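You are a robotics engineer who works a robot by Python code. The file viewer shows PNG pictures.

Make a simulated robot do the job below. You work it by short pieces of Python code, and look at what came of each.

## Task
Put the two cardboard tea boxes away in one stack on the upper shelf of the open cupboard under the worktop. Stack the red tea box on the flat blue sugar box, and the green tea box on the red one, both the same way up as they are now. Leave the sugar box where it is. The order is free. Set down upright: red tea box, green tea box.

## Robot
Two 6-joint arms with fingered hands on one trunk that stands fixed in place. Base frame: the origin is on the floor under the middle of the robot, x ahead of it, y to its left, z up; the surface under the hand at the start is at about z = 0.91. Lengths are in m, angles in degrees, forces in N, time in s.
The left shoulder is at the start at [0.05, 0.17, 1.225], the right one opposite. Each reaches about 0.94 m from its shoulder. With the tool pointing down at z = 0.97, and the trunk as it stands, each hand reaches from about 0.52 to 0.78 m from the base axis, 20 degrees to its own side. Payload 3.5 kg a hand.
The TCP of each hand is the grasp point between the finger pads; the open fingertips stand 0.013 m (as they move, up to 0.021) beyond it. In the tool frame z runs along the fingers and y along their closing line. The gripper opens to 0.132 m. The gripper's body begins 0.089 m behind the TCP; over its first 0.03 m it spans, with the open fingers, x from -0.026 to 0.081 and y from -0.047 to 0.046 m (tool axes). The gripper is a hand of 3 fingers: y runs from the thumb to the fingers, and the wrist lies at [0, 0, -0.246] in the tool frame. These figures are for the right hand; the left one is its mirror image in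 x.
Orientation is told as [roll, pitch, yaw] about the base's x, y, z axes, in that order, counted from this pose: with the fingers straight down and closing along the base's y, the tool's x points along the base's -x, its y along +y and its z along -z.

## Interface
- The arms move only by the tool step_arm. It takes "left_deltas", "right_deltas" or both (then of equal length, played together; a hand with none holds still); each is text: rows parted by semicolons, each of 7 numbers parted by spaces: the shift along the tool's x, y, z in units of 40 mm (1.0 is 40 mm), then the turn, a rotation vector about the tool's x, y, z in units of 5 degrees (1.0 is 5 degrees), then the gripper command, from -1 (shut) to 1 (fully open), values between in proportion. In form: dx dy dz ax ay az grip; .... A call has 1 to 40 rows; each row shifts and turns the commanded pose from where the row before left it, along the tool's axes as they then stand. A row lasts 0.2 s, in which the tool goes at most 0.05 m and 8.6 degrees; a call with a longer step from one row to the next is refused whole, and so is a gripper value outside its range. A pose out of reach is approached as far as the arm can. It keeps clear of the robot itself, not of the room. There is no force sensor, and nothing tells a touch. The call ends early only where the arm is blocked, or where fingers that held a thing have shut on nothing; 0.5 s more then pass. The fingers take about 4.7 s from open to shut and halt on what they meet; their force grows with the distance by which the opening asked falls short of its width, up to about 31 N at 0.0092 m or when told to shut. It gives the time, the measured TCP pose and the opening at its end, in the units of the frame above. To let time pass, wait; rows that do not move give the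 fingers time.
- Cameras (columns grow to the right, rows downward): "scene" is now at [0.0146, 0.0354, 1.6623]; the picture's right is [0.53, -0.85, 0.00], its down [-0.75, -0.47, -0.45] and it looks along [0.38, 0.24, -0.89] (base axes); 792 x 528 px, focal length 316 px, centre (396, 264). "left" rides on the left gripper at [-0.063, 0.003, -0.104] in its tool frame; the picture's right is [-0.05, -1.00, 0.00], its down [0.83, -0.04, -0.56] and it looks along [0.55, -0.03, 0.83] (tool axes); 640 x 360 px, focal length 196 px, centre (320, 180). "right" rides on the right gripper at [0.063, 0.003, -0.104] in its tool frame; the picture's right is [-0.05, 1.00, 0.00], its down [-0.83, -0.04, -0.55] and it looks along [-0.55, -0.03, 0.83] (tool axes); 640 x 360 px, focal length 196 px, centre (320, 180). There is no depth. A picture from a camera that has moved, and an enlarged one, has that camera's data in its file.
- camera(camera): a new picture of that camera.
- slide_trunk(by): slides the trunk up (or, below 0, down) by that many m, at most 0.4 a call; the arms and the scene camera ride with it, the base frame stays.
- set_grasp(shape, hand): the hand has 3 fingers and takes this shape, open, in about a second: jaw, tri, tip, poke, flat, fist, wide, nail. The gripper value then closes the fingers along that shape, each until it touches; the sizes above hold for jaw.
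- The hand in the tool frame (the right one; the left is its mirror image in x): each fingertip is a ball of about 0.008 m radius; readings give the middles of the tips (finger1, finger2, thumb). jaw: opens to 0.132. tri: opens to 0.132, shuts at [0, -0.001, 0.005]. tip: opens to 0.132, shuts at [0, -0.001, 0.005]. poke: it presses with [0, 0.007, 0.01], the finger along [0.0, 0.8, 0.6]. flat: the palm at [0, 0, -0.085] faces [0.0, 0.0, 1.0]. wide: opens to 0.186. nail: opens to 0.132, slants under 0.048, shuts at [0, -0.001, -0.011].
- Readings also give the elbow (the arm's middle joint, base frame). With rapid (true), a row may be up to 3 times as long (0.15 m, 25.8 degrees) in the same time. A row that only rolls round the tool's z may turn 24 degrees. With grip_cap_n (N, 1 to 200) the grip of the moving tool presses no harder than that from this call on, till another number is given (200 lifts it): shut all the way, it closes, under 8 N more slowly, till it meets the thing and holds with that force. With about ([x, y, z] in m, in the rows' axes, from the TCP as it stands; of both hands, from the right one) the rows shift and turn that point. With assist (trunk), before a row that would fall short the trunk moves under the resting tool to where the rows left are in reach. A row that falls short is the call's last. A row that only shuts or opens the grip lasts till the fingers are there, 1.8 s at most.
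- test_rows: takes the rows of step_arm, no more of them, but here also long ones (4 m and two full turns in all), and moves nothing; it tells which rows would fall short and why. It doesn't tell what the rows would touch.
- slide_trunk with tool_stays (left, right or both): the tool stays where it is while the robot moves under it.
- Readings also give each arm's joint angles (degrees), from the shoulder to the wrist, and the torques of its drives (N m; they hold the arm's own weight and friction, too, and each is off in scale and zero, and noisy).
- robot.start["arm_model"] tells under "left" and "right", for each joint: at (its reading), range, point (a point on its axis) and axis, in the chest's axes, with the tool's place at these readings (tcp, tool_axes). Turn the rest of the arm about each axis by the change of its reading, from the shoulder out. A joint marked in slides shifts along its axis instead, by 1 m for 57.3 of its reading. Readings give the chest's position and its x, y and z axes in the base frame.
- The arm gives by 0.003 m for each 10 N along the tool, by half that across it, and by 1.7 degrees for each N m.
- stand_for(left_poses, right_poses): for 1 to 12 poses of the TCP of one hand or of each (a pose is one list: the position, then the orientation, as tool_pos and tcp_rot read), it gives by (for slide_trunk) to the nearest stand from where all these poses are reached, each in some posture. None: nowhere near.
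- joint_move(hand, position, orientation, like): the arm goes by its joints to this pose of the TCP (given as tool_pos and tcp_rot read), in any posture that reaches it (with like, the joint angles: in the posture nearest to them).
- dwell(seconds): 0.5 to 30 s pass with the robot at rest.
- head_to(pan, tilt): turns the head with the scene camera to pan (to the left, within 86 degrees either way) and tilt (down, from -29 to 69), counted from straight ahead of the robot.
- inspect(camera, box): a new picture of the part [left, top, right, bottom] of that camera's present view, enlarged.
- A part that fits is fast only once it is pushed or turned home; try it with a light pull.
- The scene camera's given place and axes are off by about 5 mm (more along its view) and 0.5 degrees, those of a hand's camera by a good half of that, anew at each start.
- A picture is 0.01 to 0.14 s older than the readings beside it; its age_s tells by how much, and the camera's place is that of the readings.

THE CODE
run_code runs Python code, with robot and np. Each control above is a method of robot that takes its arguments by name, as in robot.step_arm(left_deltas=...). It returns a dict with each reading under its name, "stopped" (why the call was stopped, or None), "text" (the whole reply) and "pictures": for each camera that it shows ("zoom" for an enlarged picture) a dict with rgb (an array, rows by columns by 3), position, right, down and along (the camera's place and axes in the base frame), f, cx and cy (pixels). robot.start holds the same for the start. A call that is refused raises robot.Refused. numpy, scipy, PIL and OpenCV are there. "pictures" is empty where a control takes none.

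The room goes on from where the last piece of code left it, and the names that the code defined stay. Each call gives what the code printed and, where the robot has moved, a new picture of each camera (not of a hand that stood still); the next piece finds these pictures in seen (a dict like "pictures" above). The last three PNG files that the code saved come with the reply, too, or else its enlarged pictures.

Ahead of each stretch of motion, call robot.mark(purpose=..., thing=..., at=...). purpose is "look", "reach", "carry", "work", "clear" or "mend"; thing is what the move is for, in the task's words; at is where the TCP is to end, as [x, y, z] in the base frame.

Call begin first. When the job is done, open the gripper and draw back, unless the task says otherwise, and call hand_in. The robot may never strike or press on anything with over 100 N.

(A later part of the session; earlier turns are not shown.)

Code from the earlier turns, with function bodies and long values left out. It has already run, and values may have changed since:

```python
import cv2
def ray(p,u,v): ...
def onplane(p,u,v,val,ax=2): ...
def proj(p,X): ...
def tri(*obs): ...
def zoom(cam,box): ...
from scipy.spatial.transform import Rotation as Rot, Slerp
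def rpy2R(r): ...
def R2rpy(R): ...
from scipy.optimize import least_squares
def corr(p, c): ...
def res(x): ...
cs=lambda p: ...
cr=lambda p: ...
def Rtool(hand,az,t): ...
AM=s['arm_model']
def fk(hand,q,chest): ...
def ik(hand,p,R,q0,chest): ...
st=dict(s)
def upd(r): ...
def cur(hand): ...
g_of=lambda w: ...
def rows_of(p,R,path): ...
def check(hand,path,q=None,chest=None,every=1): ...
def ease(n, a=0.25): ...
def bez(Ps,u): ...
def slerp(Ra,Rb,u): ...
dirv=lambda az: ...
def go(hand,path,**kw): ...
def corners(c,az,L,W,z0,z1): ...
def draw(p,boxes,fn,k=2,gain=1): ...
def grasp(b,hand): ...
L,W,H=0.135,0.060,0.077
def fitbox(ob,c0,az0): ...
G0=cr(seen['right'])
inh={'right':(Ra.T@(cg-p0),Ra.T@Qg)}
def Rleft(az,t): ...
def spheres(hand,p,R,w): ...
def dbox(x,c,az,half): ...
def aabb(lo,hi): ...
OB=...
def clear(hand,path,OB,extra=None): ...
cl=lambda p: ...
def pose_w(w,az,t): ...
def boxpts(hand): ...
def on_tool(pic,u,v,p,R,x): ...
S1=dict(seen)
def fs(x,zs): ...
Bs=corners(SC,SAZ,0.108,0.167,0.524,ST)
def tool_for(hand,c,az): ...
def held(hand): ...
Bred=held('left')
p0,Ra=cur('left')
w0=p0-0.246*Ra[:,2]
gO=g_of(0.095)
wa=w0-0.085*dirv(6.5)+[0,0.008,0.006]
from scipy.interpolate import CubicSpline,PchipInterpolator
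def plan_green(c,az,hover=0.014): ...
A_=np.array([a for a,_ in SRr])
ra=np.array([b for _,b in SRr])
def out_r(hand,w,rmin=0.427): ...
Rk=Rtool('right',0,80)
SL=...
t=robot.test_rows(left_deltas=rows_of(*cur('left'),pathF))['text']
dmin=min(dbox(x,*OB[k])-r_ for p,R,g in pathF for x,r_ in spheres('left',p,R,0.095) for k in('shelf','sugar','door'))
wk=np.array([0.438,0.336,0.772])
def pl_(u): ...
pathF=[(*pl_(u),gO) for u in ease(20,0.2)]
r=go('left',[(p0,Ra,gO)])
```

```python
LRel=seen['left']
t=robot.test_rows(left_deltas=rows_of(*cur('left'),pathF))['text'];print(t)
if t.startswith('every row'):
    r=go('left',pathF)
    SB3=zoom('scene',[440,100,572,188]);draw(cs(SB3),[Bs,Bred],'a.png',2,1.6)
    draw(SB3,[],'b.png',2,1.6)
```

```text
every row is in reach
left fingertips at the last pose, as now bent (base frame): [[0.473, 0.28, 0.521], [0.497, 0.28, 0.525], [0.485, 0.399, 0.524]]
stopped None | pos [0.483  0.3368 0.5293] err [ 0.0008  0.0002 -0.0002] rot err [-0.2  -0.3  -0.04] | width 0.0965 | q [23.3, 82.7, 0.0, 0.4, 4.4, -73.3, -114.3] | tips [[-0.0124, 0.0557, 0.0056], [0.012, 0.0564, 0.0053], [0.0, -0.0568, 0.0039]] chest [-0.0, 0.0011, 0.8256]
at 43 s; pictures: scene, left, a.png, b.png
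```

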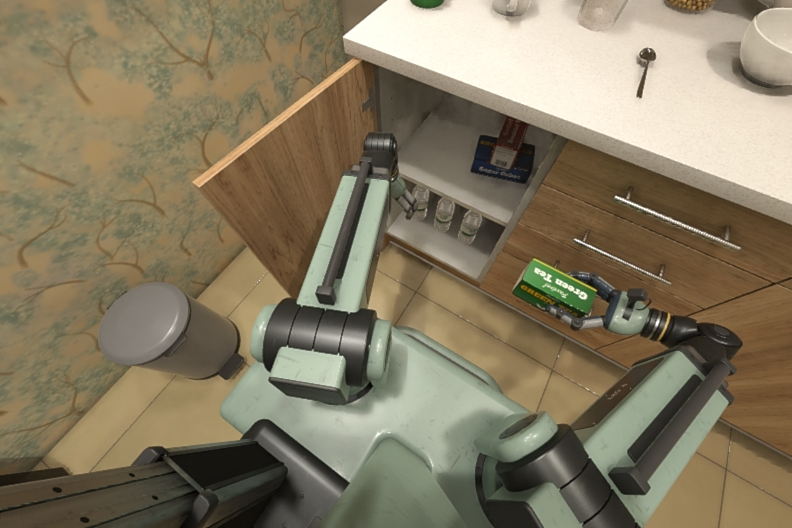

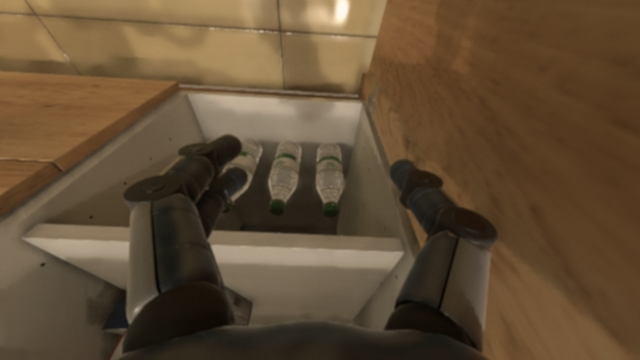

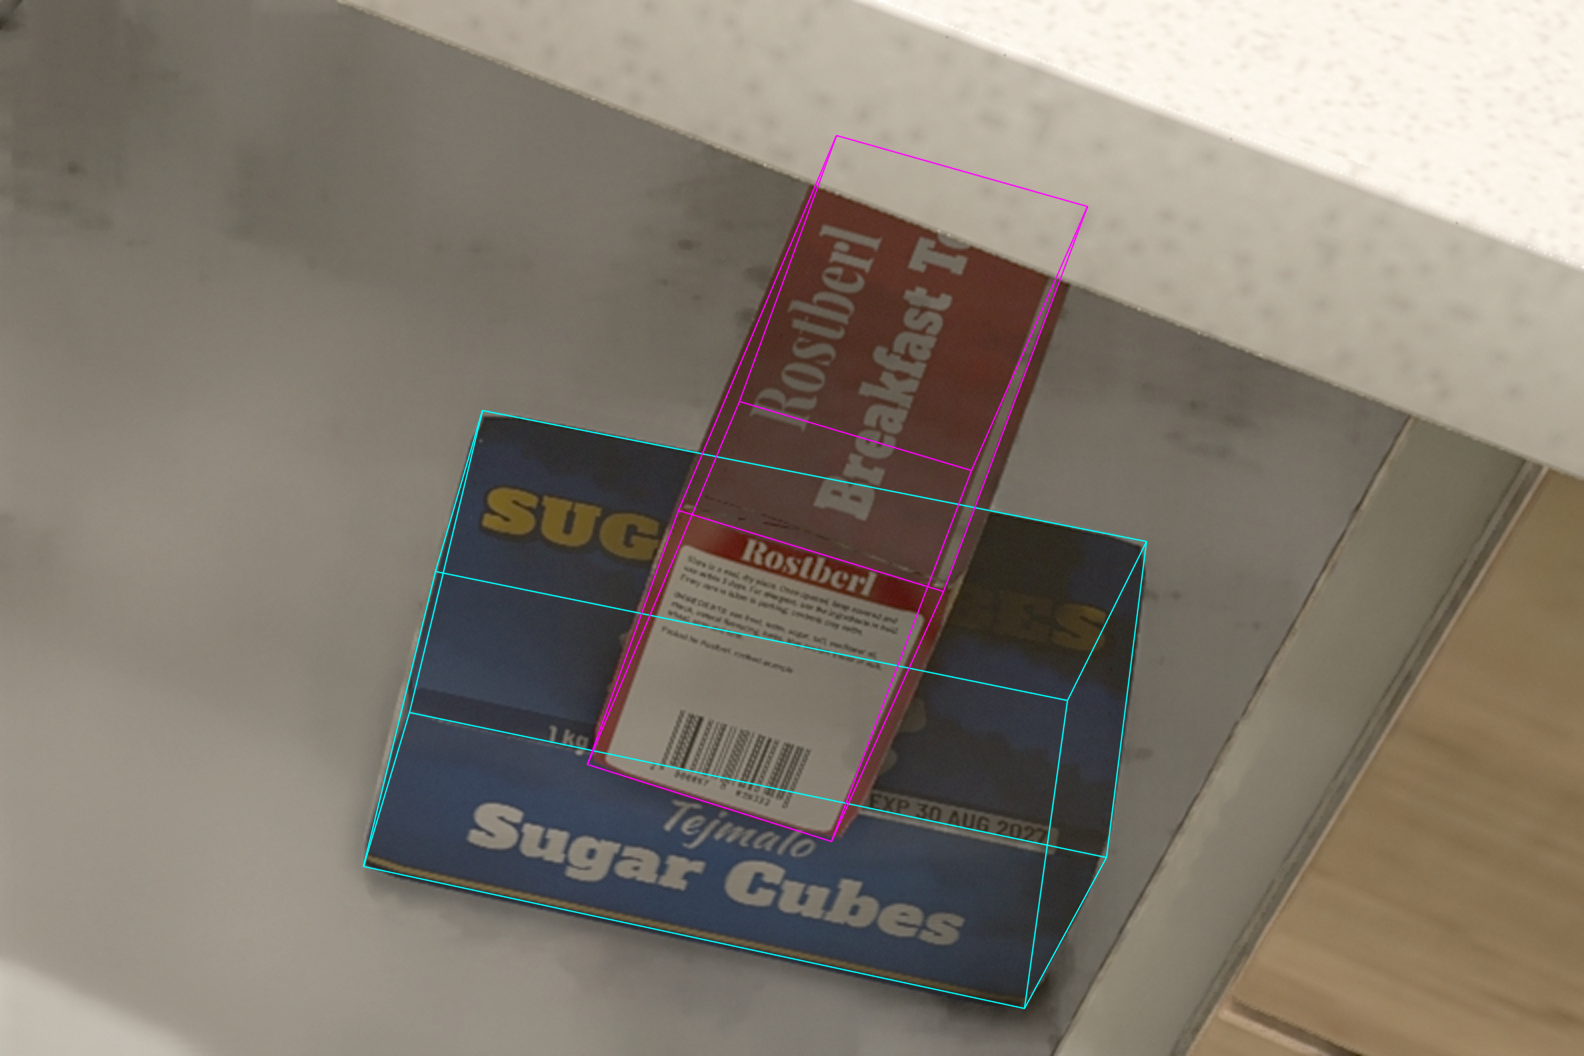

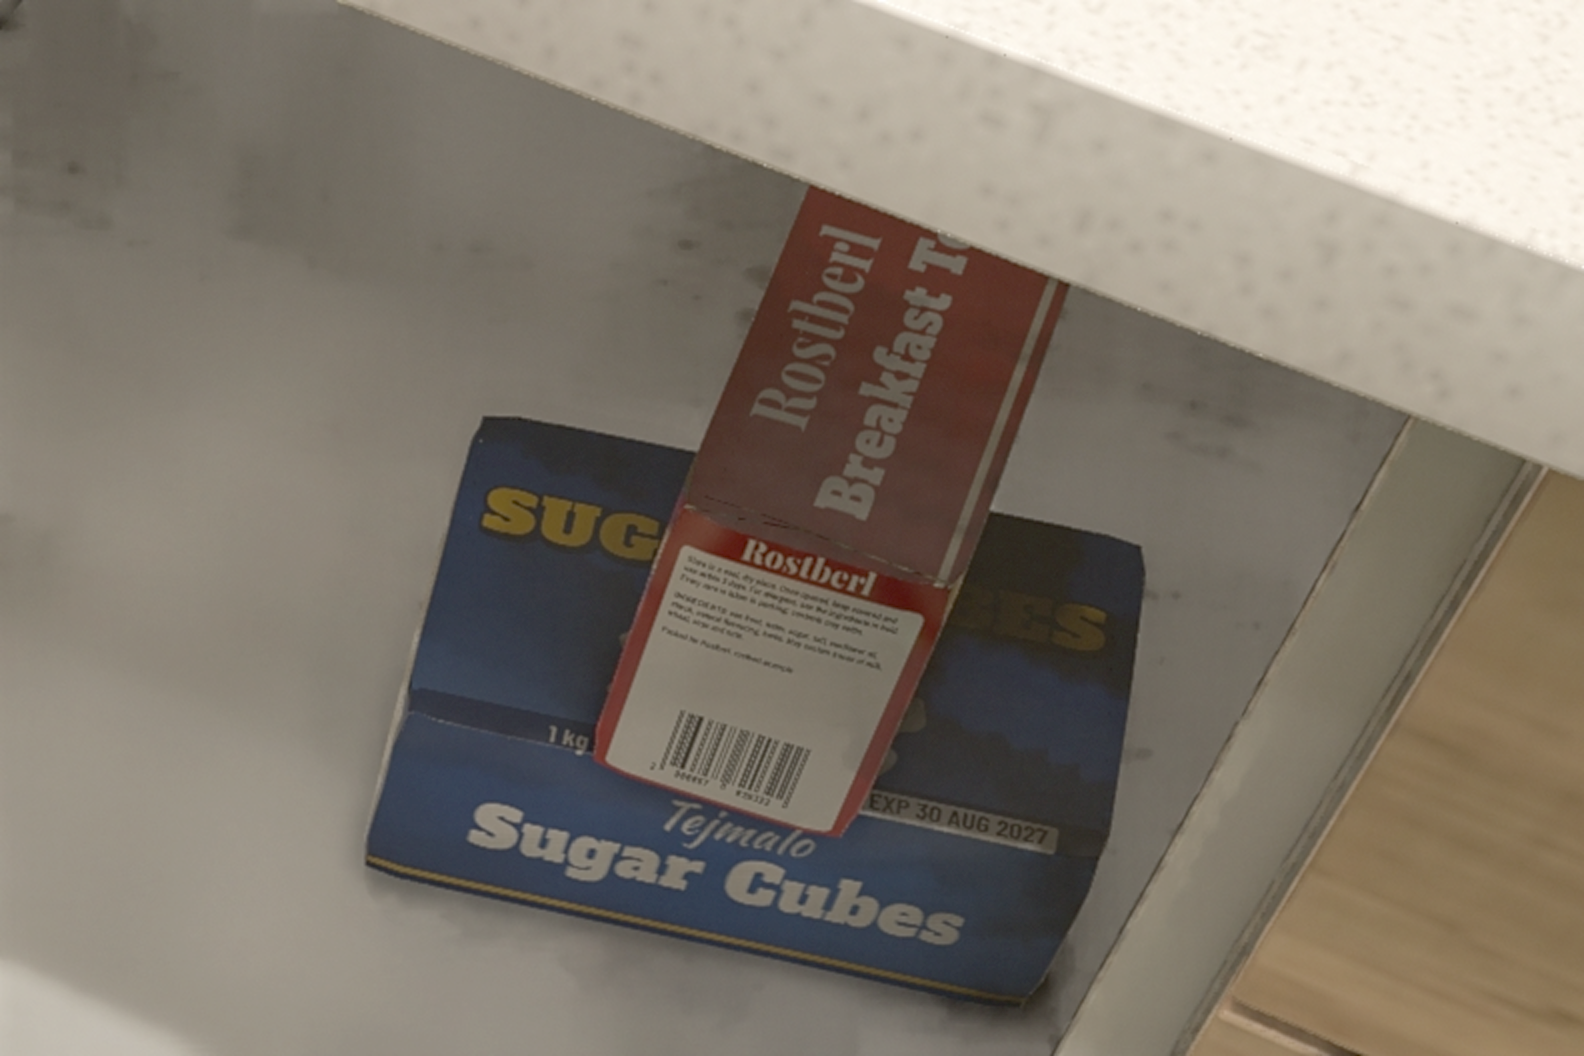

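```python
G1=cr(robot.camera(camera='right')['pictures']['right'])
a=cv2.cvtColor(np.ascontiguousarray(G0['rgb']).astype(np.uint8),cv2.COLOR_RGB2GRAY);b=cv2.cvtColor(np.ascontiguousarray(G1['rgb']).astype(np.uint8),cv2.COLOR_RGB2GRAY)
p,R=cur('right');cb=p+R@inh['right'][0];Qb=R@inh['right'][1]
P3=[];UV=[]
for poly,n,off in [([(225,200),(375,215),(346,60),(268,64)],2,H/2),([(232,246),(368,240),(350,284),(272,288)],0,-L/2)]:
    m=np.zeros_like(a);cv2.fillPoly(m,[np.array(poly)],255)
    f0=cv2.goodFeaturesToTrack(a,60,0.05,4,mask=m);f1,ok,e=cv2.calcOpticalFlowPyrLK(a,b,f0,None,winSize=(15,15),maxLevel=1)
    for x0,x1,k in zip(f0[:,0],f1[:,0],ok[:,0]):
        if k and np.linalg.norm(x1-x0)<8:
            o,d=ray(G1,*x0);t=(off-Qb[:,n]@(o-cb))/(Qb[:,n]@d);P3.append(Qb.T@(o+t*d-cb));UV.append(x1)
P3=np.array(P3);UV=np.array(UV)
so=least_squares(lambda x:(proj(G1,(Rot.from_rotvec(x[3:],degrees=True).apply(P3)+x[:3])@Qb.T+cb)-UV).ravel(),np.zeros(6),x_scale=[.001]*3+[1]*3,loss='soft_l1',f_scale=0.5)
print(len(P3),so.x,np.median(np.abs(so.fun)))
inh0=inh['right']
inh['right']=(inh0[0]+inh0[1]@so.x[:3],inh0[1]@Rot.from_rotvec(so.x[3:],degrees=True).as_matrix())
RC=np.array([0.7928,0.1407,0.6175]);OB['red']=(RC,8,np.array([L,W+0.003,H])/2);Bred=corners(RC,8,L,W,0.579,0.656)
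pathG,pQ,RQ=plan_green(RC+[0,0,H],8,0.016)
pathG=[(out_r('right',p-0.246*R[:,2],0.426)+0.246*R[:,2],R,g) for p,R,g in pathG]
print(pQ,R2rpy(RQ));check('right',pathG,every=2);clear('right',pathG,OB,boxpts('right'))
print(robot.test_rows(right_deltas=rows_of(*cur('right'),pathG))['text'])
```

```text
72 [-0.      0.0002 -0.0003  0.0085  0.7203 -0.1827] 0.07348955264632195
[0.7792 0.1317 0.6979] [   0.9625   72.8201 -171.0577]
0 [ 0.416 -0.13   0.624] wrist [ 0.41  -0.363  0.701] [  28.3   73.    -0.     0.4   63.4 -108.5  -25.6] 
2 [ 0.421 -0.112  0.625] wrist [ 0.418 -0.345  0.702] [  25.6   73.     0.     0.3   64.3 -106.8  -24.7] 
4 [ 0.431 -0.08   0.624] wrist [ 0.431 -0.314  0.701] [  20.8   72.9   -0.     0.3   65.9 -103.2  -23.2] 
6 [ 0.444 -0.033  0.622] wrist [ 0.445 -0.267  0.699] [ 13.9  72.6   0.    0.3  68.2 -97.4 -20.9] 
8 [0.456 0.02  0.623] wrist [ 0.454 -0.214  0.7  ] [  6.3  72.7  -0.    0.3  70.9 -90.1 -18.1] 
10 [0.467 0.072 0.63 ] wrist [ 0.459 -0.161  0.707] [ -1.1  73.7  -0.    0.3  73.3 -82.  -14.5] 
12 [0.489 0.122 0.645] wrist [ 0.459 -0.11   0.721] [ -8.3  75.7   0.    0.3  75.4 -70.8  -9.2] 
14 [0.517 0.161 0.664] wrist [ 0.454 -0.064  0.74 ] [-14.6  78.4   0.    0.3  75.8 -57.7  -2.6] 
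16 [0.559 0.182 0.683] wrist [ 0.451 -0.026  0.758] [-19.7  81.    0.    0.7  73.3 -42.7   6. ] 
18 [0.607 0.186 0.698] wrist [0.455 0.008 0.773] [-23.6  83.2   0.    1.4  64.2 -27.7  19.8] 
20 [0.653 0.182 0.709] wrist [0.466 0.04  0.783] [-26.7  84.7  -0.    2.7  39.5 -16.2  48. ] 
22 [0.698 0.17  0.714] wrist [0.486 0.068 0.788] [-28.6  85.6  -0.    4.4 -12.1 -13.4 102.3] 
24 [0.735 0.155 0.716] wrist [0.511 0.088 0.789] [-29.2  86.   -0.    6.2 -41.6 -18.  133.6] 
26 [0.762 0.142 0.715] wrist [0.531 0.096 0.788] [-28.9  86.    0.    7.5 -51.3 -21.8 144.3] 
28 [0.776 0.133 0.714] wrist [0.544 0.099 0.787] [-28.5  86.   -0.    8.2 -54.7 -23.7 148.2] 
29 [0.779 0.132 0.714] wrist [0.546 0.099 0.787] [-28.4  86.    0.    8.3 -55.3 -24.  148.8] 
{'top': (0.047, 25), 'door': (0.159, 16), 'drawers': (0.034, 10), 'handles': (0.016, 6), 'lwall': (0.162, 17), 'shelf': (0.103, 13), 'sugar': (0.086, 19), 'rail': (0.027, 24), 'rwall': (0.025, 29), 'red': (0.015, 29)}
every row is in reach
right fingertips at the last pose, as now bent (base frame): [[0.793, 0.104, 0.726], [0.786, 0.103, 0.703], [0.778, 0.18, 0.714]]
at 43 s; pictures: scene
```

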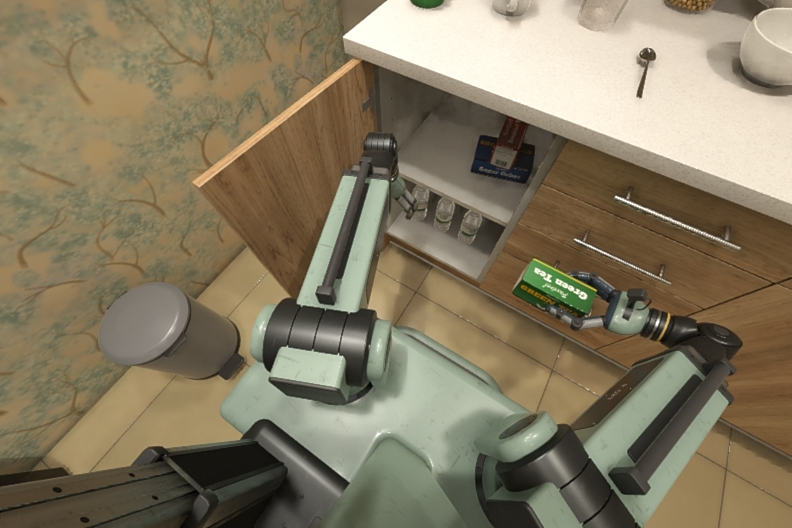

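```python
pQ,RQ=tool_for('right',RC+[0,0,H],8)
p1,Rb=cur('right');v0=p1-0.246*Rb[:,2];v1=pQ+[0,0,0.015]-0.246*RQ[:,2]
K=np.array([v0,[0.441,-0.27,0.700],[0.455,-0.17,0.708],[0.453,-0.07,0.745],[0.456,0.012,0.785],[0.49,0.072,v1[2]+0.009],v1])
uu=np.array([0,0.16,0.32,0.49,0.68,0.85,1]);cw=CubicSpline(uu,K);cr2=PchipInterpolator(uu,[0,-0.035,0.0,0.16,0.50,0.80,1])
def pg_(u):
    R=slerp(Rb,RQ,float(cr2(u)));return out_r('right',cw(u),0.426)+0.246*R[:,2],R
us=np.linspace(0,1,101);q=np.array(st['right_joint angles']);Qs=[];Ps=[]
for u in us:
    p,R=pg_(u);q=ik('right',p,R,q,np.array(st['chest position']));Qs.append(q);Ps.append(p)
ds=np.hypot(np.linalg.norm(np.diff(Ps,axis=0),axis=1)/0.03,np.abs(np.diff(Qs,axis=0)).max(1)/17);sa=np.r_[0,np.cumsum(ds)];sa/=sa[-1]
pathG=[(*pg_(np.interp(k,sa,us)),-1) for k in ease(32,0.2)]
check('right',pathG,every=3);clear('right',pathG,OB,boxpts('right'))
SL=spheres('left',*cur('left'),0.097)
dh=min(np.linalg.norm(a-b)-ra_-rb for p,R,g in pathG for a,ra_ in spheres('right',p,R,0.06)+boxpts('right')(p,R) for b,rb in SL);print('hands',dh)
t=robot.test_rows(right_deltas=rows_of(*cur('right'),pathG))['text'];print(t)
if t.startswith('every row') and dh>0.025:
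    robot.mark(purpose='carry',thing='green tea box',at=[float(v) for v in pQ])
    r=go('right',pathG)
    RH2=robot.camera(camera='right')['pictures']['right'];SB4=zoom('scene',[440,100,572,188])
    draw(cr(RH2),[Bs,Bred,held('right')],'a.png',2,1.6);draw(cs(SB4),[Bs,Bred,held('right')],'b.png',1,1.6)
```

```text
0 [ 0.416 -0.129  0.624] wrist [ 0.41  -0.363  0.701] [  28.2   73.     0.     0.4   63.4 -108.6  -25.6] 
3 [ 0.425 -0.093  0.624] wrist [ 0.426 -0.327  0.701] [  22.8   72.9   -0.     0.3   65.  -105.2  -24.1] 
6 [ 0.443 -0.023  0.622] wrist [ 0.447 -0.257  0.699] [ 12.4  72.6   0.    0.3  68.4 -96.8 -20.7] 
9 [0.464 0.058 0.629] wrist [ 0.459 -0.176  0.706] [  1.   73.6  -0.    0.3  72.6 -84.5 -15.4] 
12 [0.495 0.129 0.652] wrist [ 0.459 -0.102  0.729] [ -9.4  76.8   0.    0.3  75.4 -68.9  -7.5] 
15 [0.544 0.178 0.686] wrist [ 0.452 -0.037  0.762] [-18.2  81.3   0.    0.4  73.5 -48.    4.5] 
18 [0.614 0.186 0.71 ] wrist [0.456 0.013 0.785] [-24.2  84.7   0.    1.5  59.4 -26.1  25.5] 
21 [0.666 0.179 0.719] wrist [0.471 0.048 0.794] [-27.3  86.   -0.    3.1  24.8 -15.1  63.6] 
24 [0.703 0.168 0.721] wrist [0.489 0.071 0.795] [-28.7  86.4   0.    4.7 -17.  -14.5 107.4] 
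27 [0.747 0.15  0.718] wrist [0.52  0.092 0.791] [-29.1  86.2  -0.    6.8 -46.3 -19.9 138.7] 
30 [0.776 0.134 0.713] wrist [0.544 0.099 0.786] [-28.5  85.9   0.    8.2 -54.8 -23.6 148.3] 
31 [0.779 0.132 0.713] wrist [0.546 0.099 0.786] [-28.4  85.9  -0.    8.3 -55.5 -24.  149. ] 
{'top': (0.044, 24), 'door': (0.158, 16), 'drawers': (0.032, 10), 'handles': (0.017, 11), 'lwall': (0.162, 17), 'shelf': (0.107, 13), 'sugar': (0.093, 31), 'rail': (0.022, 24), 'rwall': (0.025, 31), 'red': (0.014, 31)}
hands 0.043515261307070285
every row is in reach
right fingertips at the last pose, as now bent (base frame): [[0.793, 0.105, 0.724], [0.786, 0.104, 0.701], [0.778, 0.18, 0.713]]
stopped None | pos [0.7802 0.1337 0.7147] err [0.001  0.002  0.0018] rot err [ 0.1   0.04 -0.2 ] | width 0.0593 | q [-28.6, 86.1, 0.0, 8.4, -55.5, -24.3, 149.2] | tips [[0.0127, 0.03, 0.0052], [-0.0123, 0.0301, 0.0057], [-0.0002, -0.047, 0.0045]] chest [-0.0002, 0.0001, 0.8252]
at 50 s; pictures: scene, right, a.png, b.png
```

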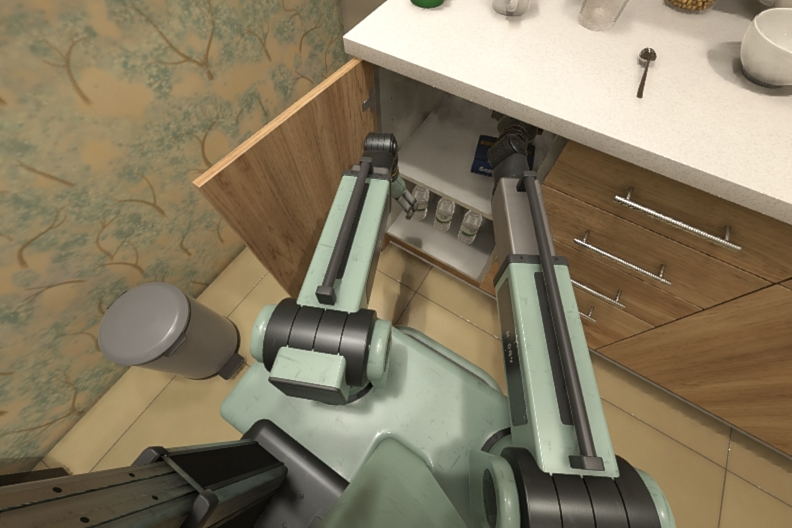

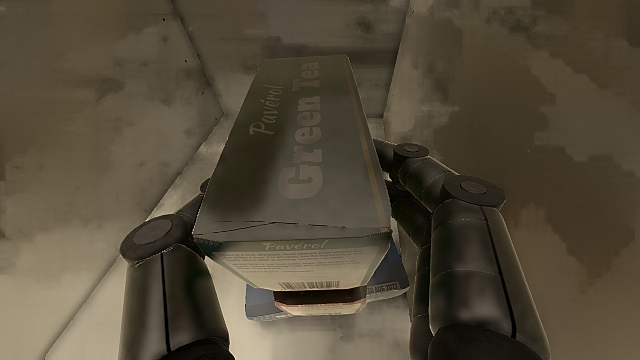

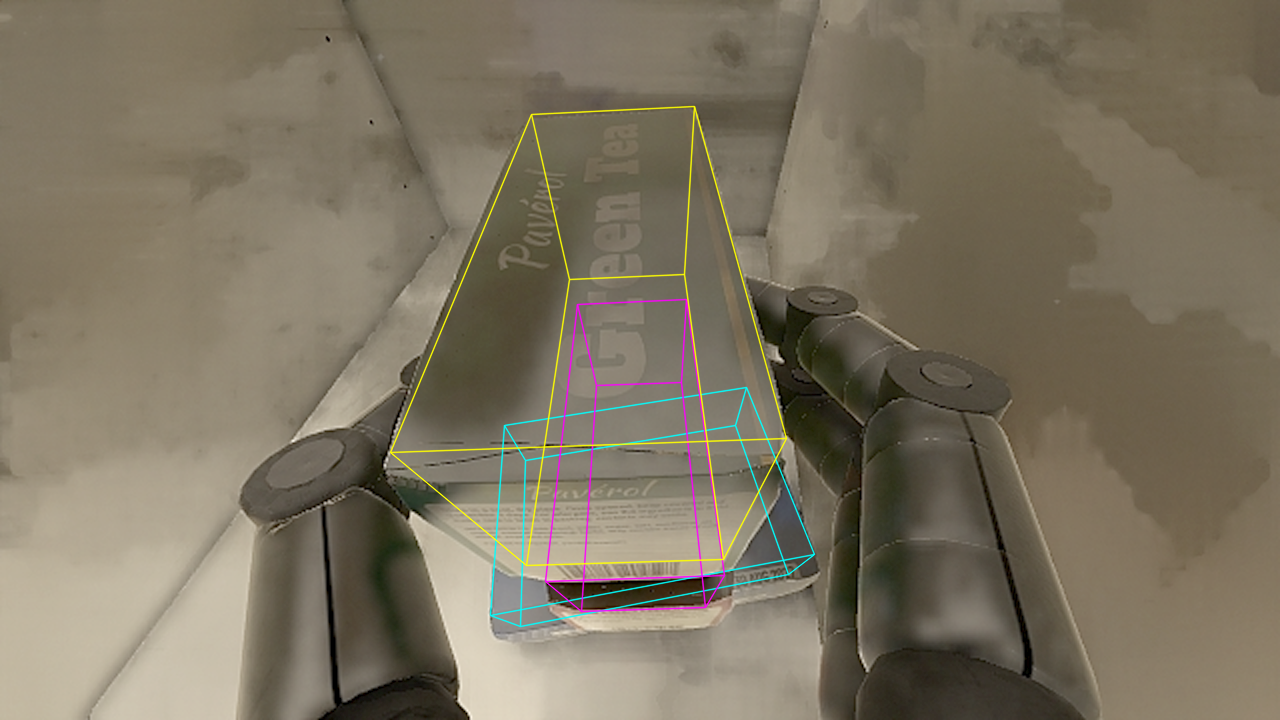

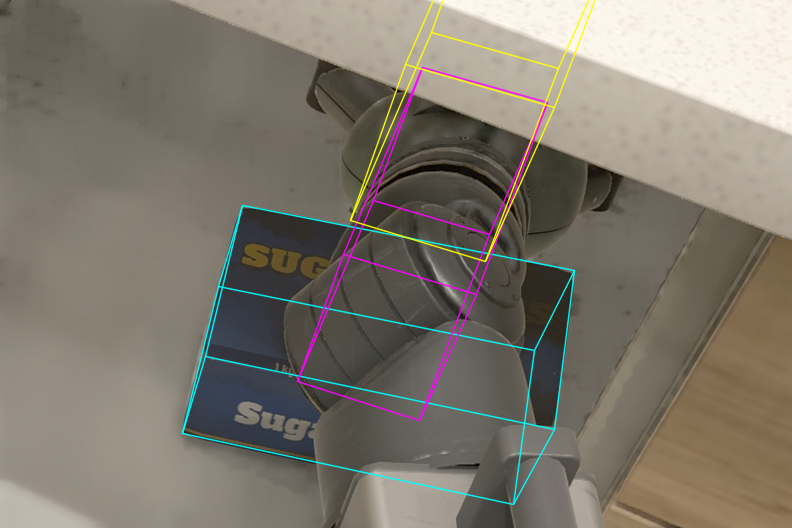

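```python
RZ=zoom('right',[235,245,405,340]);draw(RZ,[],'a.png',2,1.7)
print(held('right'))
```

```text
[[0.731  0.1039 0.6728]
 [0.8648 0.1222 0.6727]
 [0.8566 0.1817 0.6728]
 [0.7229 0.1633 0.6729]
 [0.7311 0.1037 0.7498]
 [0.8648 0.1221 0.7497]
 [0.8567 0.1815 0.7498]
 [0.7229 0.1632 0.7499]]
at 50 s; pictures: a.png
```

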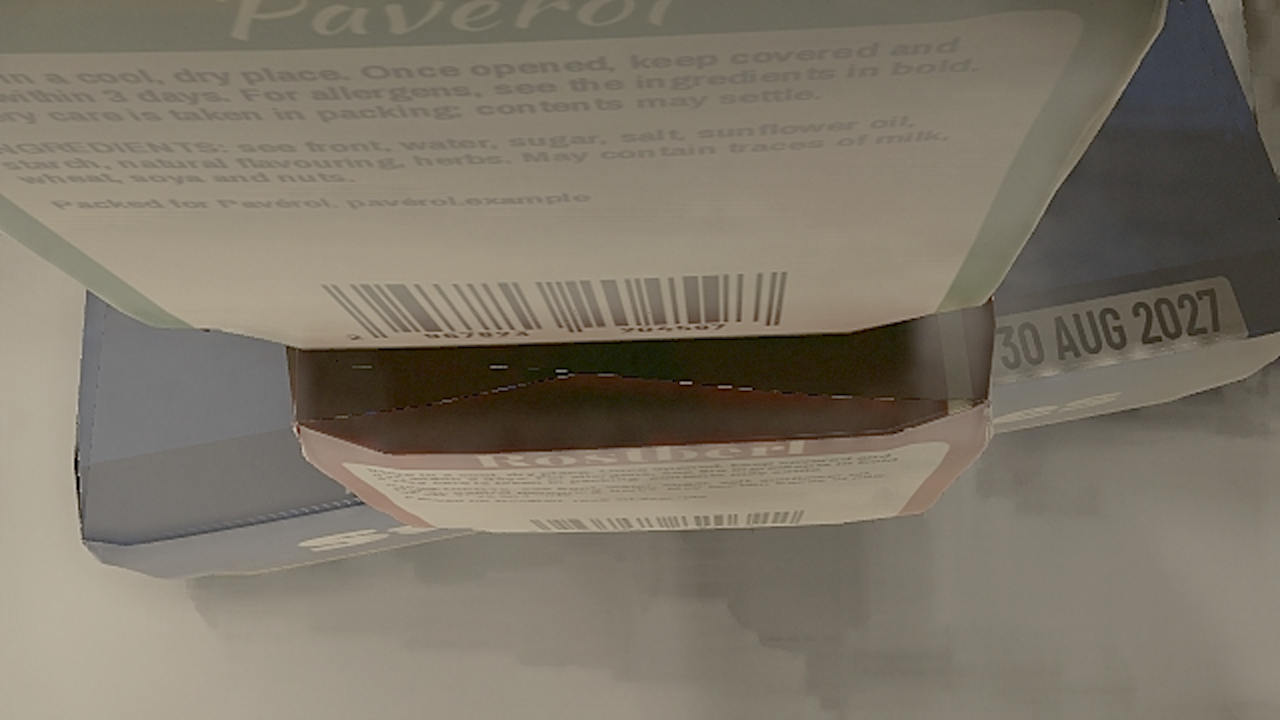

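```python
Zc=cr(RZ)
gl=onplane(Zc,150/2,326/2,0.6735);gr_=onplane(Zc,987/2,303/2,0.6735)
rl=onplane(Zc,297/2,426/2,0.6553);rr=onplane(Zc,990/2,402/2,0.6553)
print(gl,gr_,np.linalg.norm(gl-gr_),rl,rr,np.linalg.norm(rl-rr));d=(rl+rr-gl-gr_)/2;print(d)
print(np.degrees(np.arctan2(*(gl-gr_)[1::-1])),np.degrees(np.arctan2(*(rl-rr)[1::-1])))
print('sugar',onplane(Zc,85/2,541/2,0.577),Bs[7])
print(cur('right')[0]+d,pQ)
```

```text
[0.7193 0.1669 0.6735] [0.7284 0.1013 0.6735] 0.06621712004547961 [0.7158 0.1581 0.6553] [0.7245 0.0987 0.6553] 0.06002827445160981
[-0.0037 -0.0057 -0.0182]
97.83640138668284 98.27130197429999
sugar [0.7081 0.2023 0.577 ] [0.7152 0.2062 0.577 ]
[0.7765 0.128  0.6965] [0.7792 0.1317 0.6979]
at 50 s; pictures: none, as the robot has not moved
```

```python
p0,Ra=cur('right');dl=np.array([-0.003,-0.0045,0]);dz=np.array([0,0,-0.018])
path=[(p0+dl*a+dz*b,Ra,-1) for a,b in[(0.5,0.2),(0.9,0.5),(1,0.75),(1,0.92),(1,1)]]
robot.mark(purpose='carry',thing='green tea box',at=[float(v) for v in path[-1][0]])
t0=st['right_joint torques']
r=go('right',path);print(t0,r['right_joint torques'])
RZ2=zoom('right',[235,245,405,340]);draw(RZ2,[],'a.png',2,1.7);print(held('right'))
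```

```text
stopped None | pos [0.7773 0.1287 0.6997] err [ 0.0001 -0.0005  0.003 ] rot err [ 0.04 -0.09  0.1 ] | width 0.0593 | q [-28.3, 84.5, 0.0, 8.3, -58.4, -23.1, 152.3] | tips [[0.0127, 0.03, 0.0052], [-0.0123, 0.0301, 0.0057], [-0.0002, -0.047, 0.0045]] chest [-0.0004, 0.0001, 0.8253]
[-0.48, 14.22, -0.74, -1.79, -0.4, 0.63, 0.19] [0.05, 11.08, -0.63, -1.69, -0.28, 0.3, 0.21]
[[0.7283 0.0988 0.6577]
 [0.862  0.1174 0.6579]
 [0.8537 0.1768 0.658 ]
 [0.72   0.1583 0.6578]
 [0.7282 0.0986 0.7347]
 [0.8619 0.1172 0.7349]
 [0.8536 0.1766 0.735 ]
 [0.7199 0.1581 0.7348]]
at 52 s; pictures: scene, right, a.png
```

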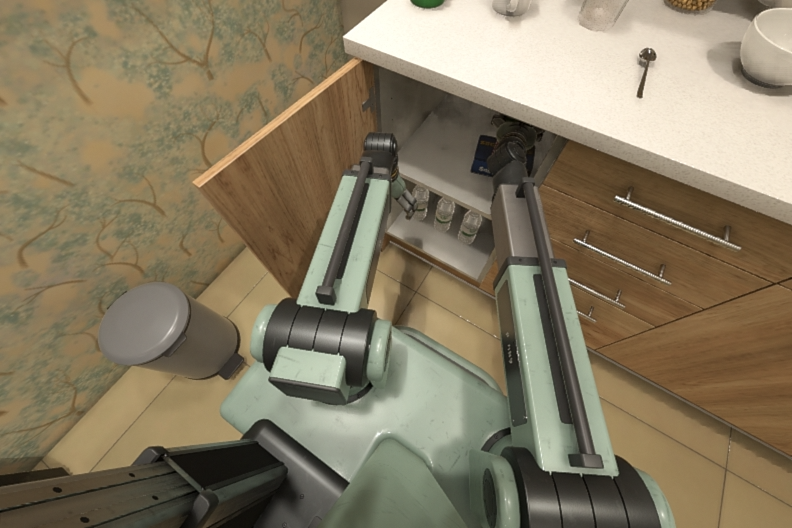

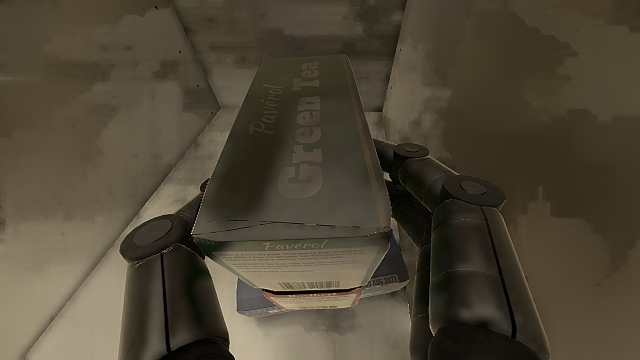

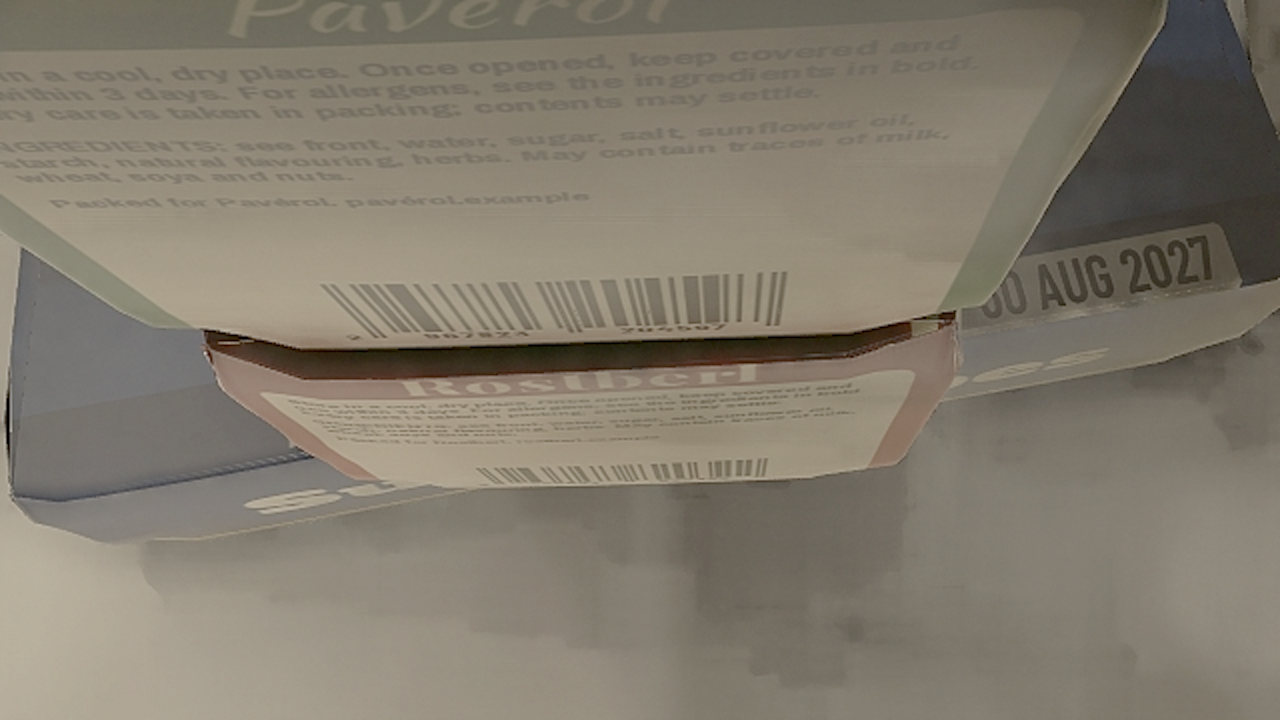

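```python
Bgreen=held('right');GC=Bgreen.mean(0);OB['green']=(GC,8,np.array([L+0.006,W+0.003,H])/2)
p0,Ra=cur('right');w0=p0-0.246*Ra[:,2];we=np.array([0.376,0.105,0.78])
pathH=[(bez([w0,w0-0.07*dirv(8)+[0,0.004,0.002],w0-0.135*dirv(8)+[0,0.006,0.004],we],u)+0.246*Ra[:,2],Ra,gO) for u in ease(11,0.3)]
check('right',pathH,every=2);clear('right',pathH,OB)
robot.mark(purpose='clear',thing='green tea box',at=[float(v) for v in pathH[-1][0]])
r=go('right',[(p0,Ra,gO)])
```

```text
0 [0.772 0.128 0.7  ] wrist [0.539 0.096 0.772] [-28.6  84.5   0.    8.  -58.6 -23.4 152.5] 
2 [0.739 0.126 0.701] wrist [0.506 0.093 0.773] [-30.   84.3  -0.    6.3 -60.5 -24.5 154.8] 
4 [0.691 0.123 0.702] wrist [0.458 0.091 0.775] [-32.6  84.   -0.    3.8 -63.3 -26.6 158.2] 
6 [0.649 0.125 0.704] wrist [0.416 0.092 0.777] [-35.7  83.8   0.    1.9 -65.8 -29.3 161.4] 
8 [0.619 0.132 0.707] wrist [0.386 0.1   0.779] [-38.8  83.8   0.    0.8 -67.5 -32.2 163.8] 
10 [0.609 0.137 0.708] wrist [0.376 0.105 0.78 ] [-40.2  83.9   0.    0.5 -68.1 -33.4 164.6] 
{'top': (0.057, 10), 'door': (0.231, 10), 'drawers': (0.034, 4), 'handles': (0.149, 2), 'lwall': (0.234, 10), 'shelf': (0.152, 0), 'sugar': (0.099, 0), 'rail': (0.04, 5), 'rwall': (0.013, 4), 'red': (0.034, 2), 'green': (0.006, 0)}
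stopped None | pos [0.7785 0.1298 0.6962] err [ 0.0012  0.0011 -0.0035] rot err [-0.01  0.1  -0.  ] | width 0.0956 | q [-28.4, 84.3, 0.0, 8.3, -58.7, -23.1, 152.7] | tips [[0.012, 0.0549, 0.0051], [-0.0116, 0.0545, 0.0046], [-0.0003, -0.0559, 0.0034]] chest [-0.0002, 0.0001, 0.8252]
at 53 s; pictures: scene, right
```

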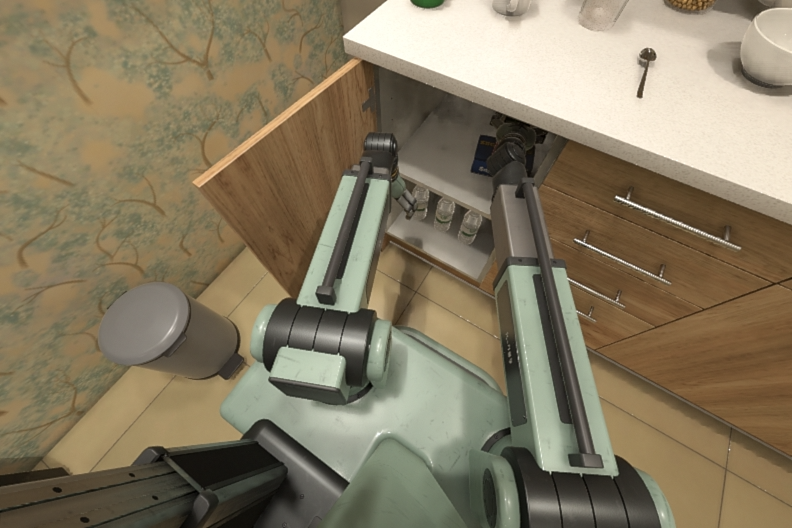

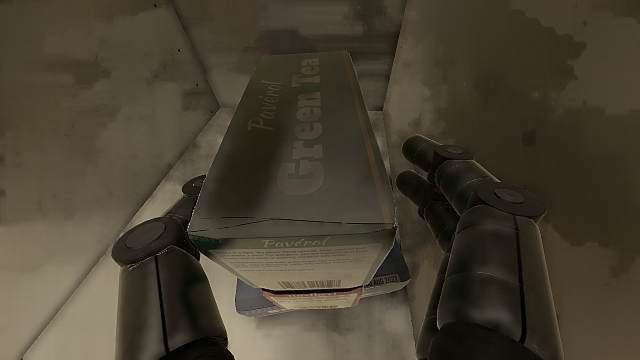

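```python
p0,Ra=cur('right');w0=p0-0.246*Ra[:,2];we=np.array([0.374,0.108,0.78])
pathH=[(bez([w0,w0-0.07*dirv(8)+[0,0.008,0.003],w0-0.135*dirv(8)+[0,0.017,0.006],we],u)+0.246*Ra[:,2],Ra,gO) for u in ease(11,0.3)]
clear('right',pathH,OB)
t=robot.test_rows(right_deltas=rows_of(*cur('right'),pathH))['text'];print(t)
if t.startswith('every row'):
    robot.mark(purpose='clear',thing='green tea box',at=[float(v) for v in pathH[-1][0]])
    r=go('right',pathH)
    RE=robot.camera(camera='right')['pictures']['right'];SB5=zoom('scene',[440,100,572,188])
    draw(cr(RE),[Bs,Bred,Bgreen],'a.png',2,1.6);draw(cs(SB5),[Bs],'b.png',1,1.6)
```

```text
{'top': (0.058, 10), 'door': (0.228, 10), 'drawers': (0.04, 3), 'handles': (0.152, 0), 'lwall': (0.231, 10), 'shelf': (0.149, 0), 'sugar': (0.096, 0), 'rail': (0.041, 5), 'rwall': (0.019, 3), 'red': (0.029, 3), 'green': (0.008, 0)}
every row is in reach
right fingertips at the last pose, as now bent (base frame): [[0.622, 0.086, 0.717], [0.615, 0.085, 0.695], [0.602, 0.196, 0.706]]
stopped None | pos [0.607  0.1405 0.7077] err [0.0002 0.0003 0.0004] rot err [-0.03 -0.    0.  ] | width 0.0957 | q [-40.7, 83.9, 0.0, 0.5, -68.2, -33.9, 164.9] | tips [[0.012, 0.0549, 0.0051], [-0.0121, 0.0558, 0.0044], [-0.0003, -0.0559, 0.0034]] chest [-0.0004, 0.0001, 0.8252]
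at 56 s; pictures: scene, right, a.png, b.png
```

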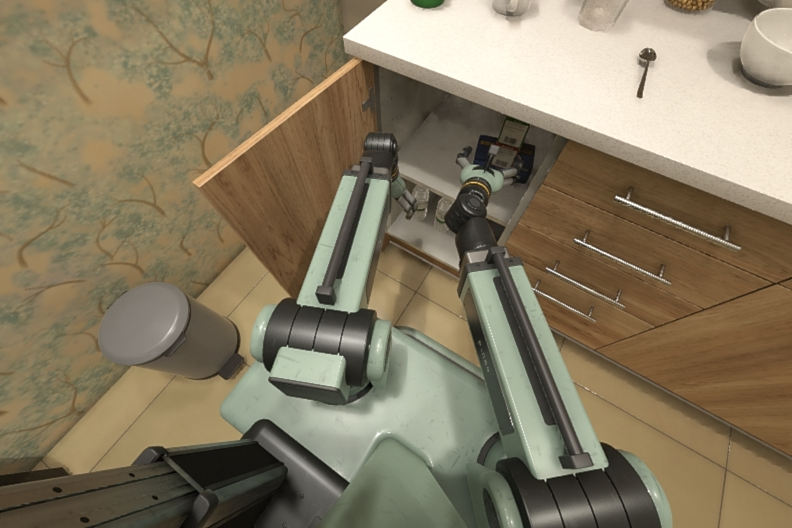

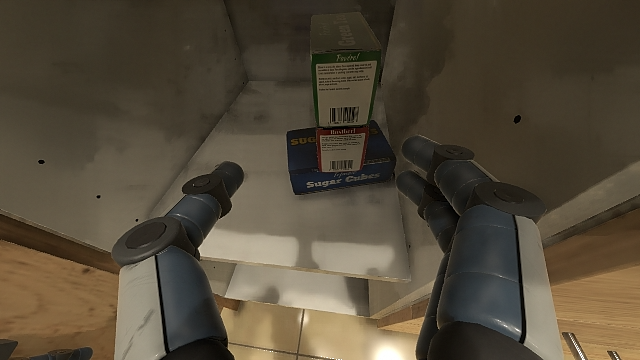

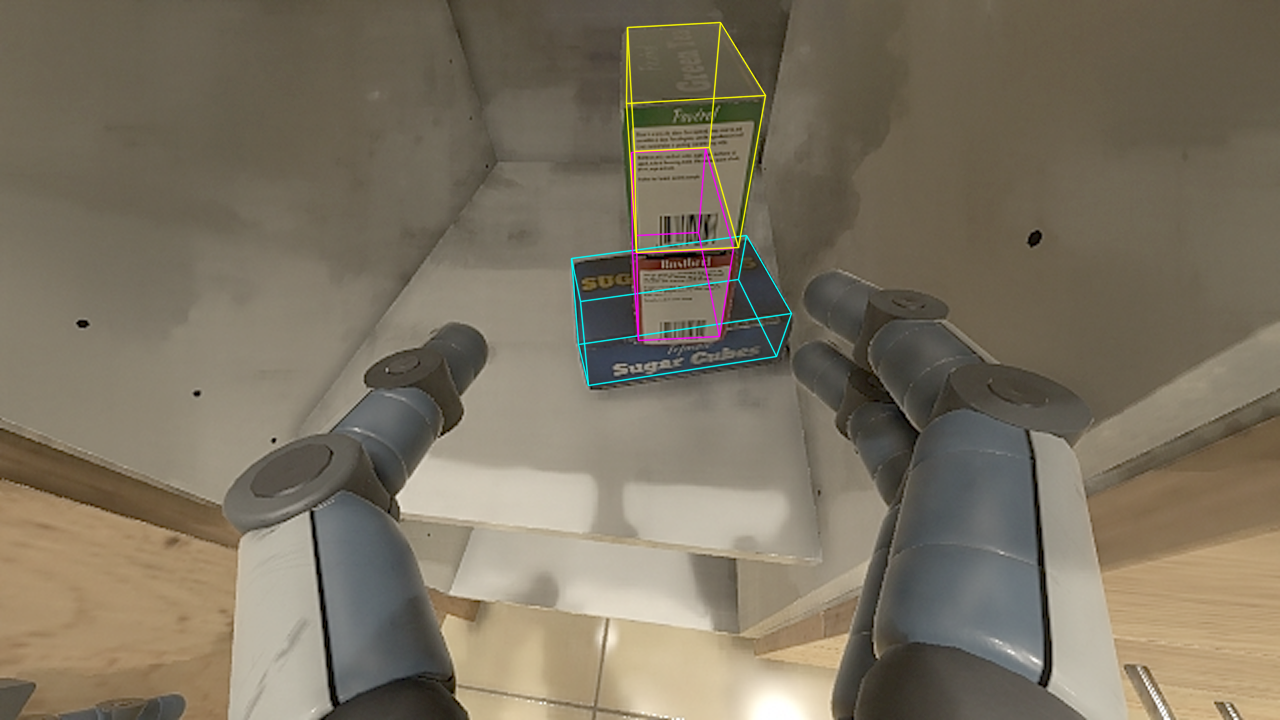

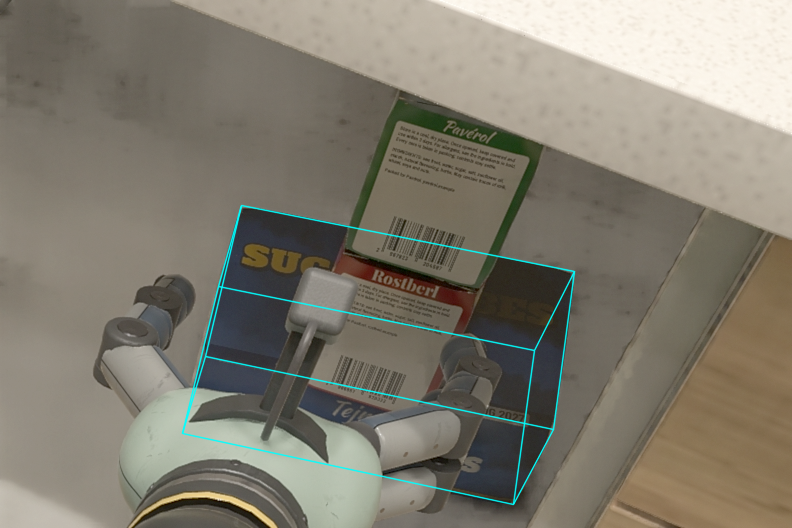

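Request:
hand_in()

```text
Handed in.
```

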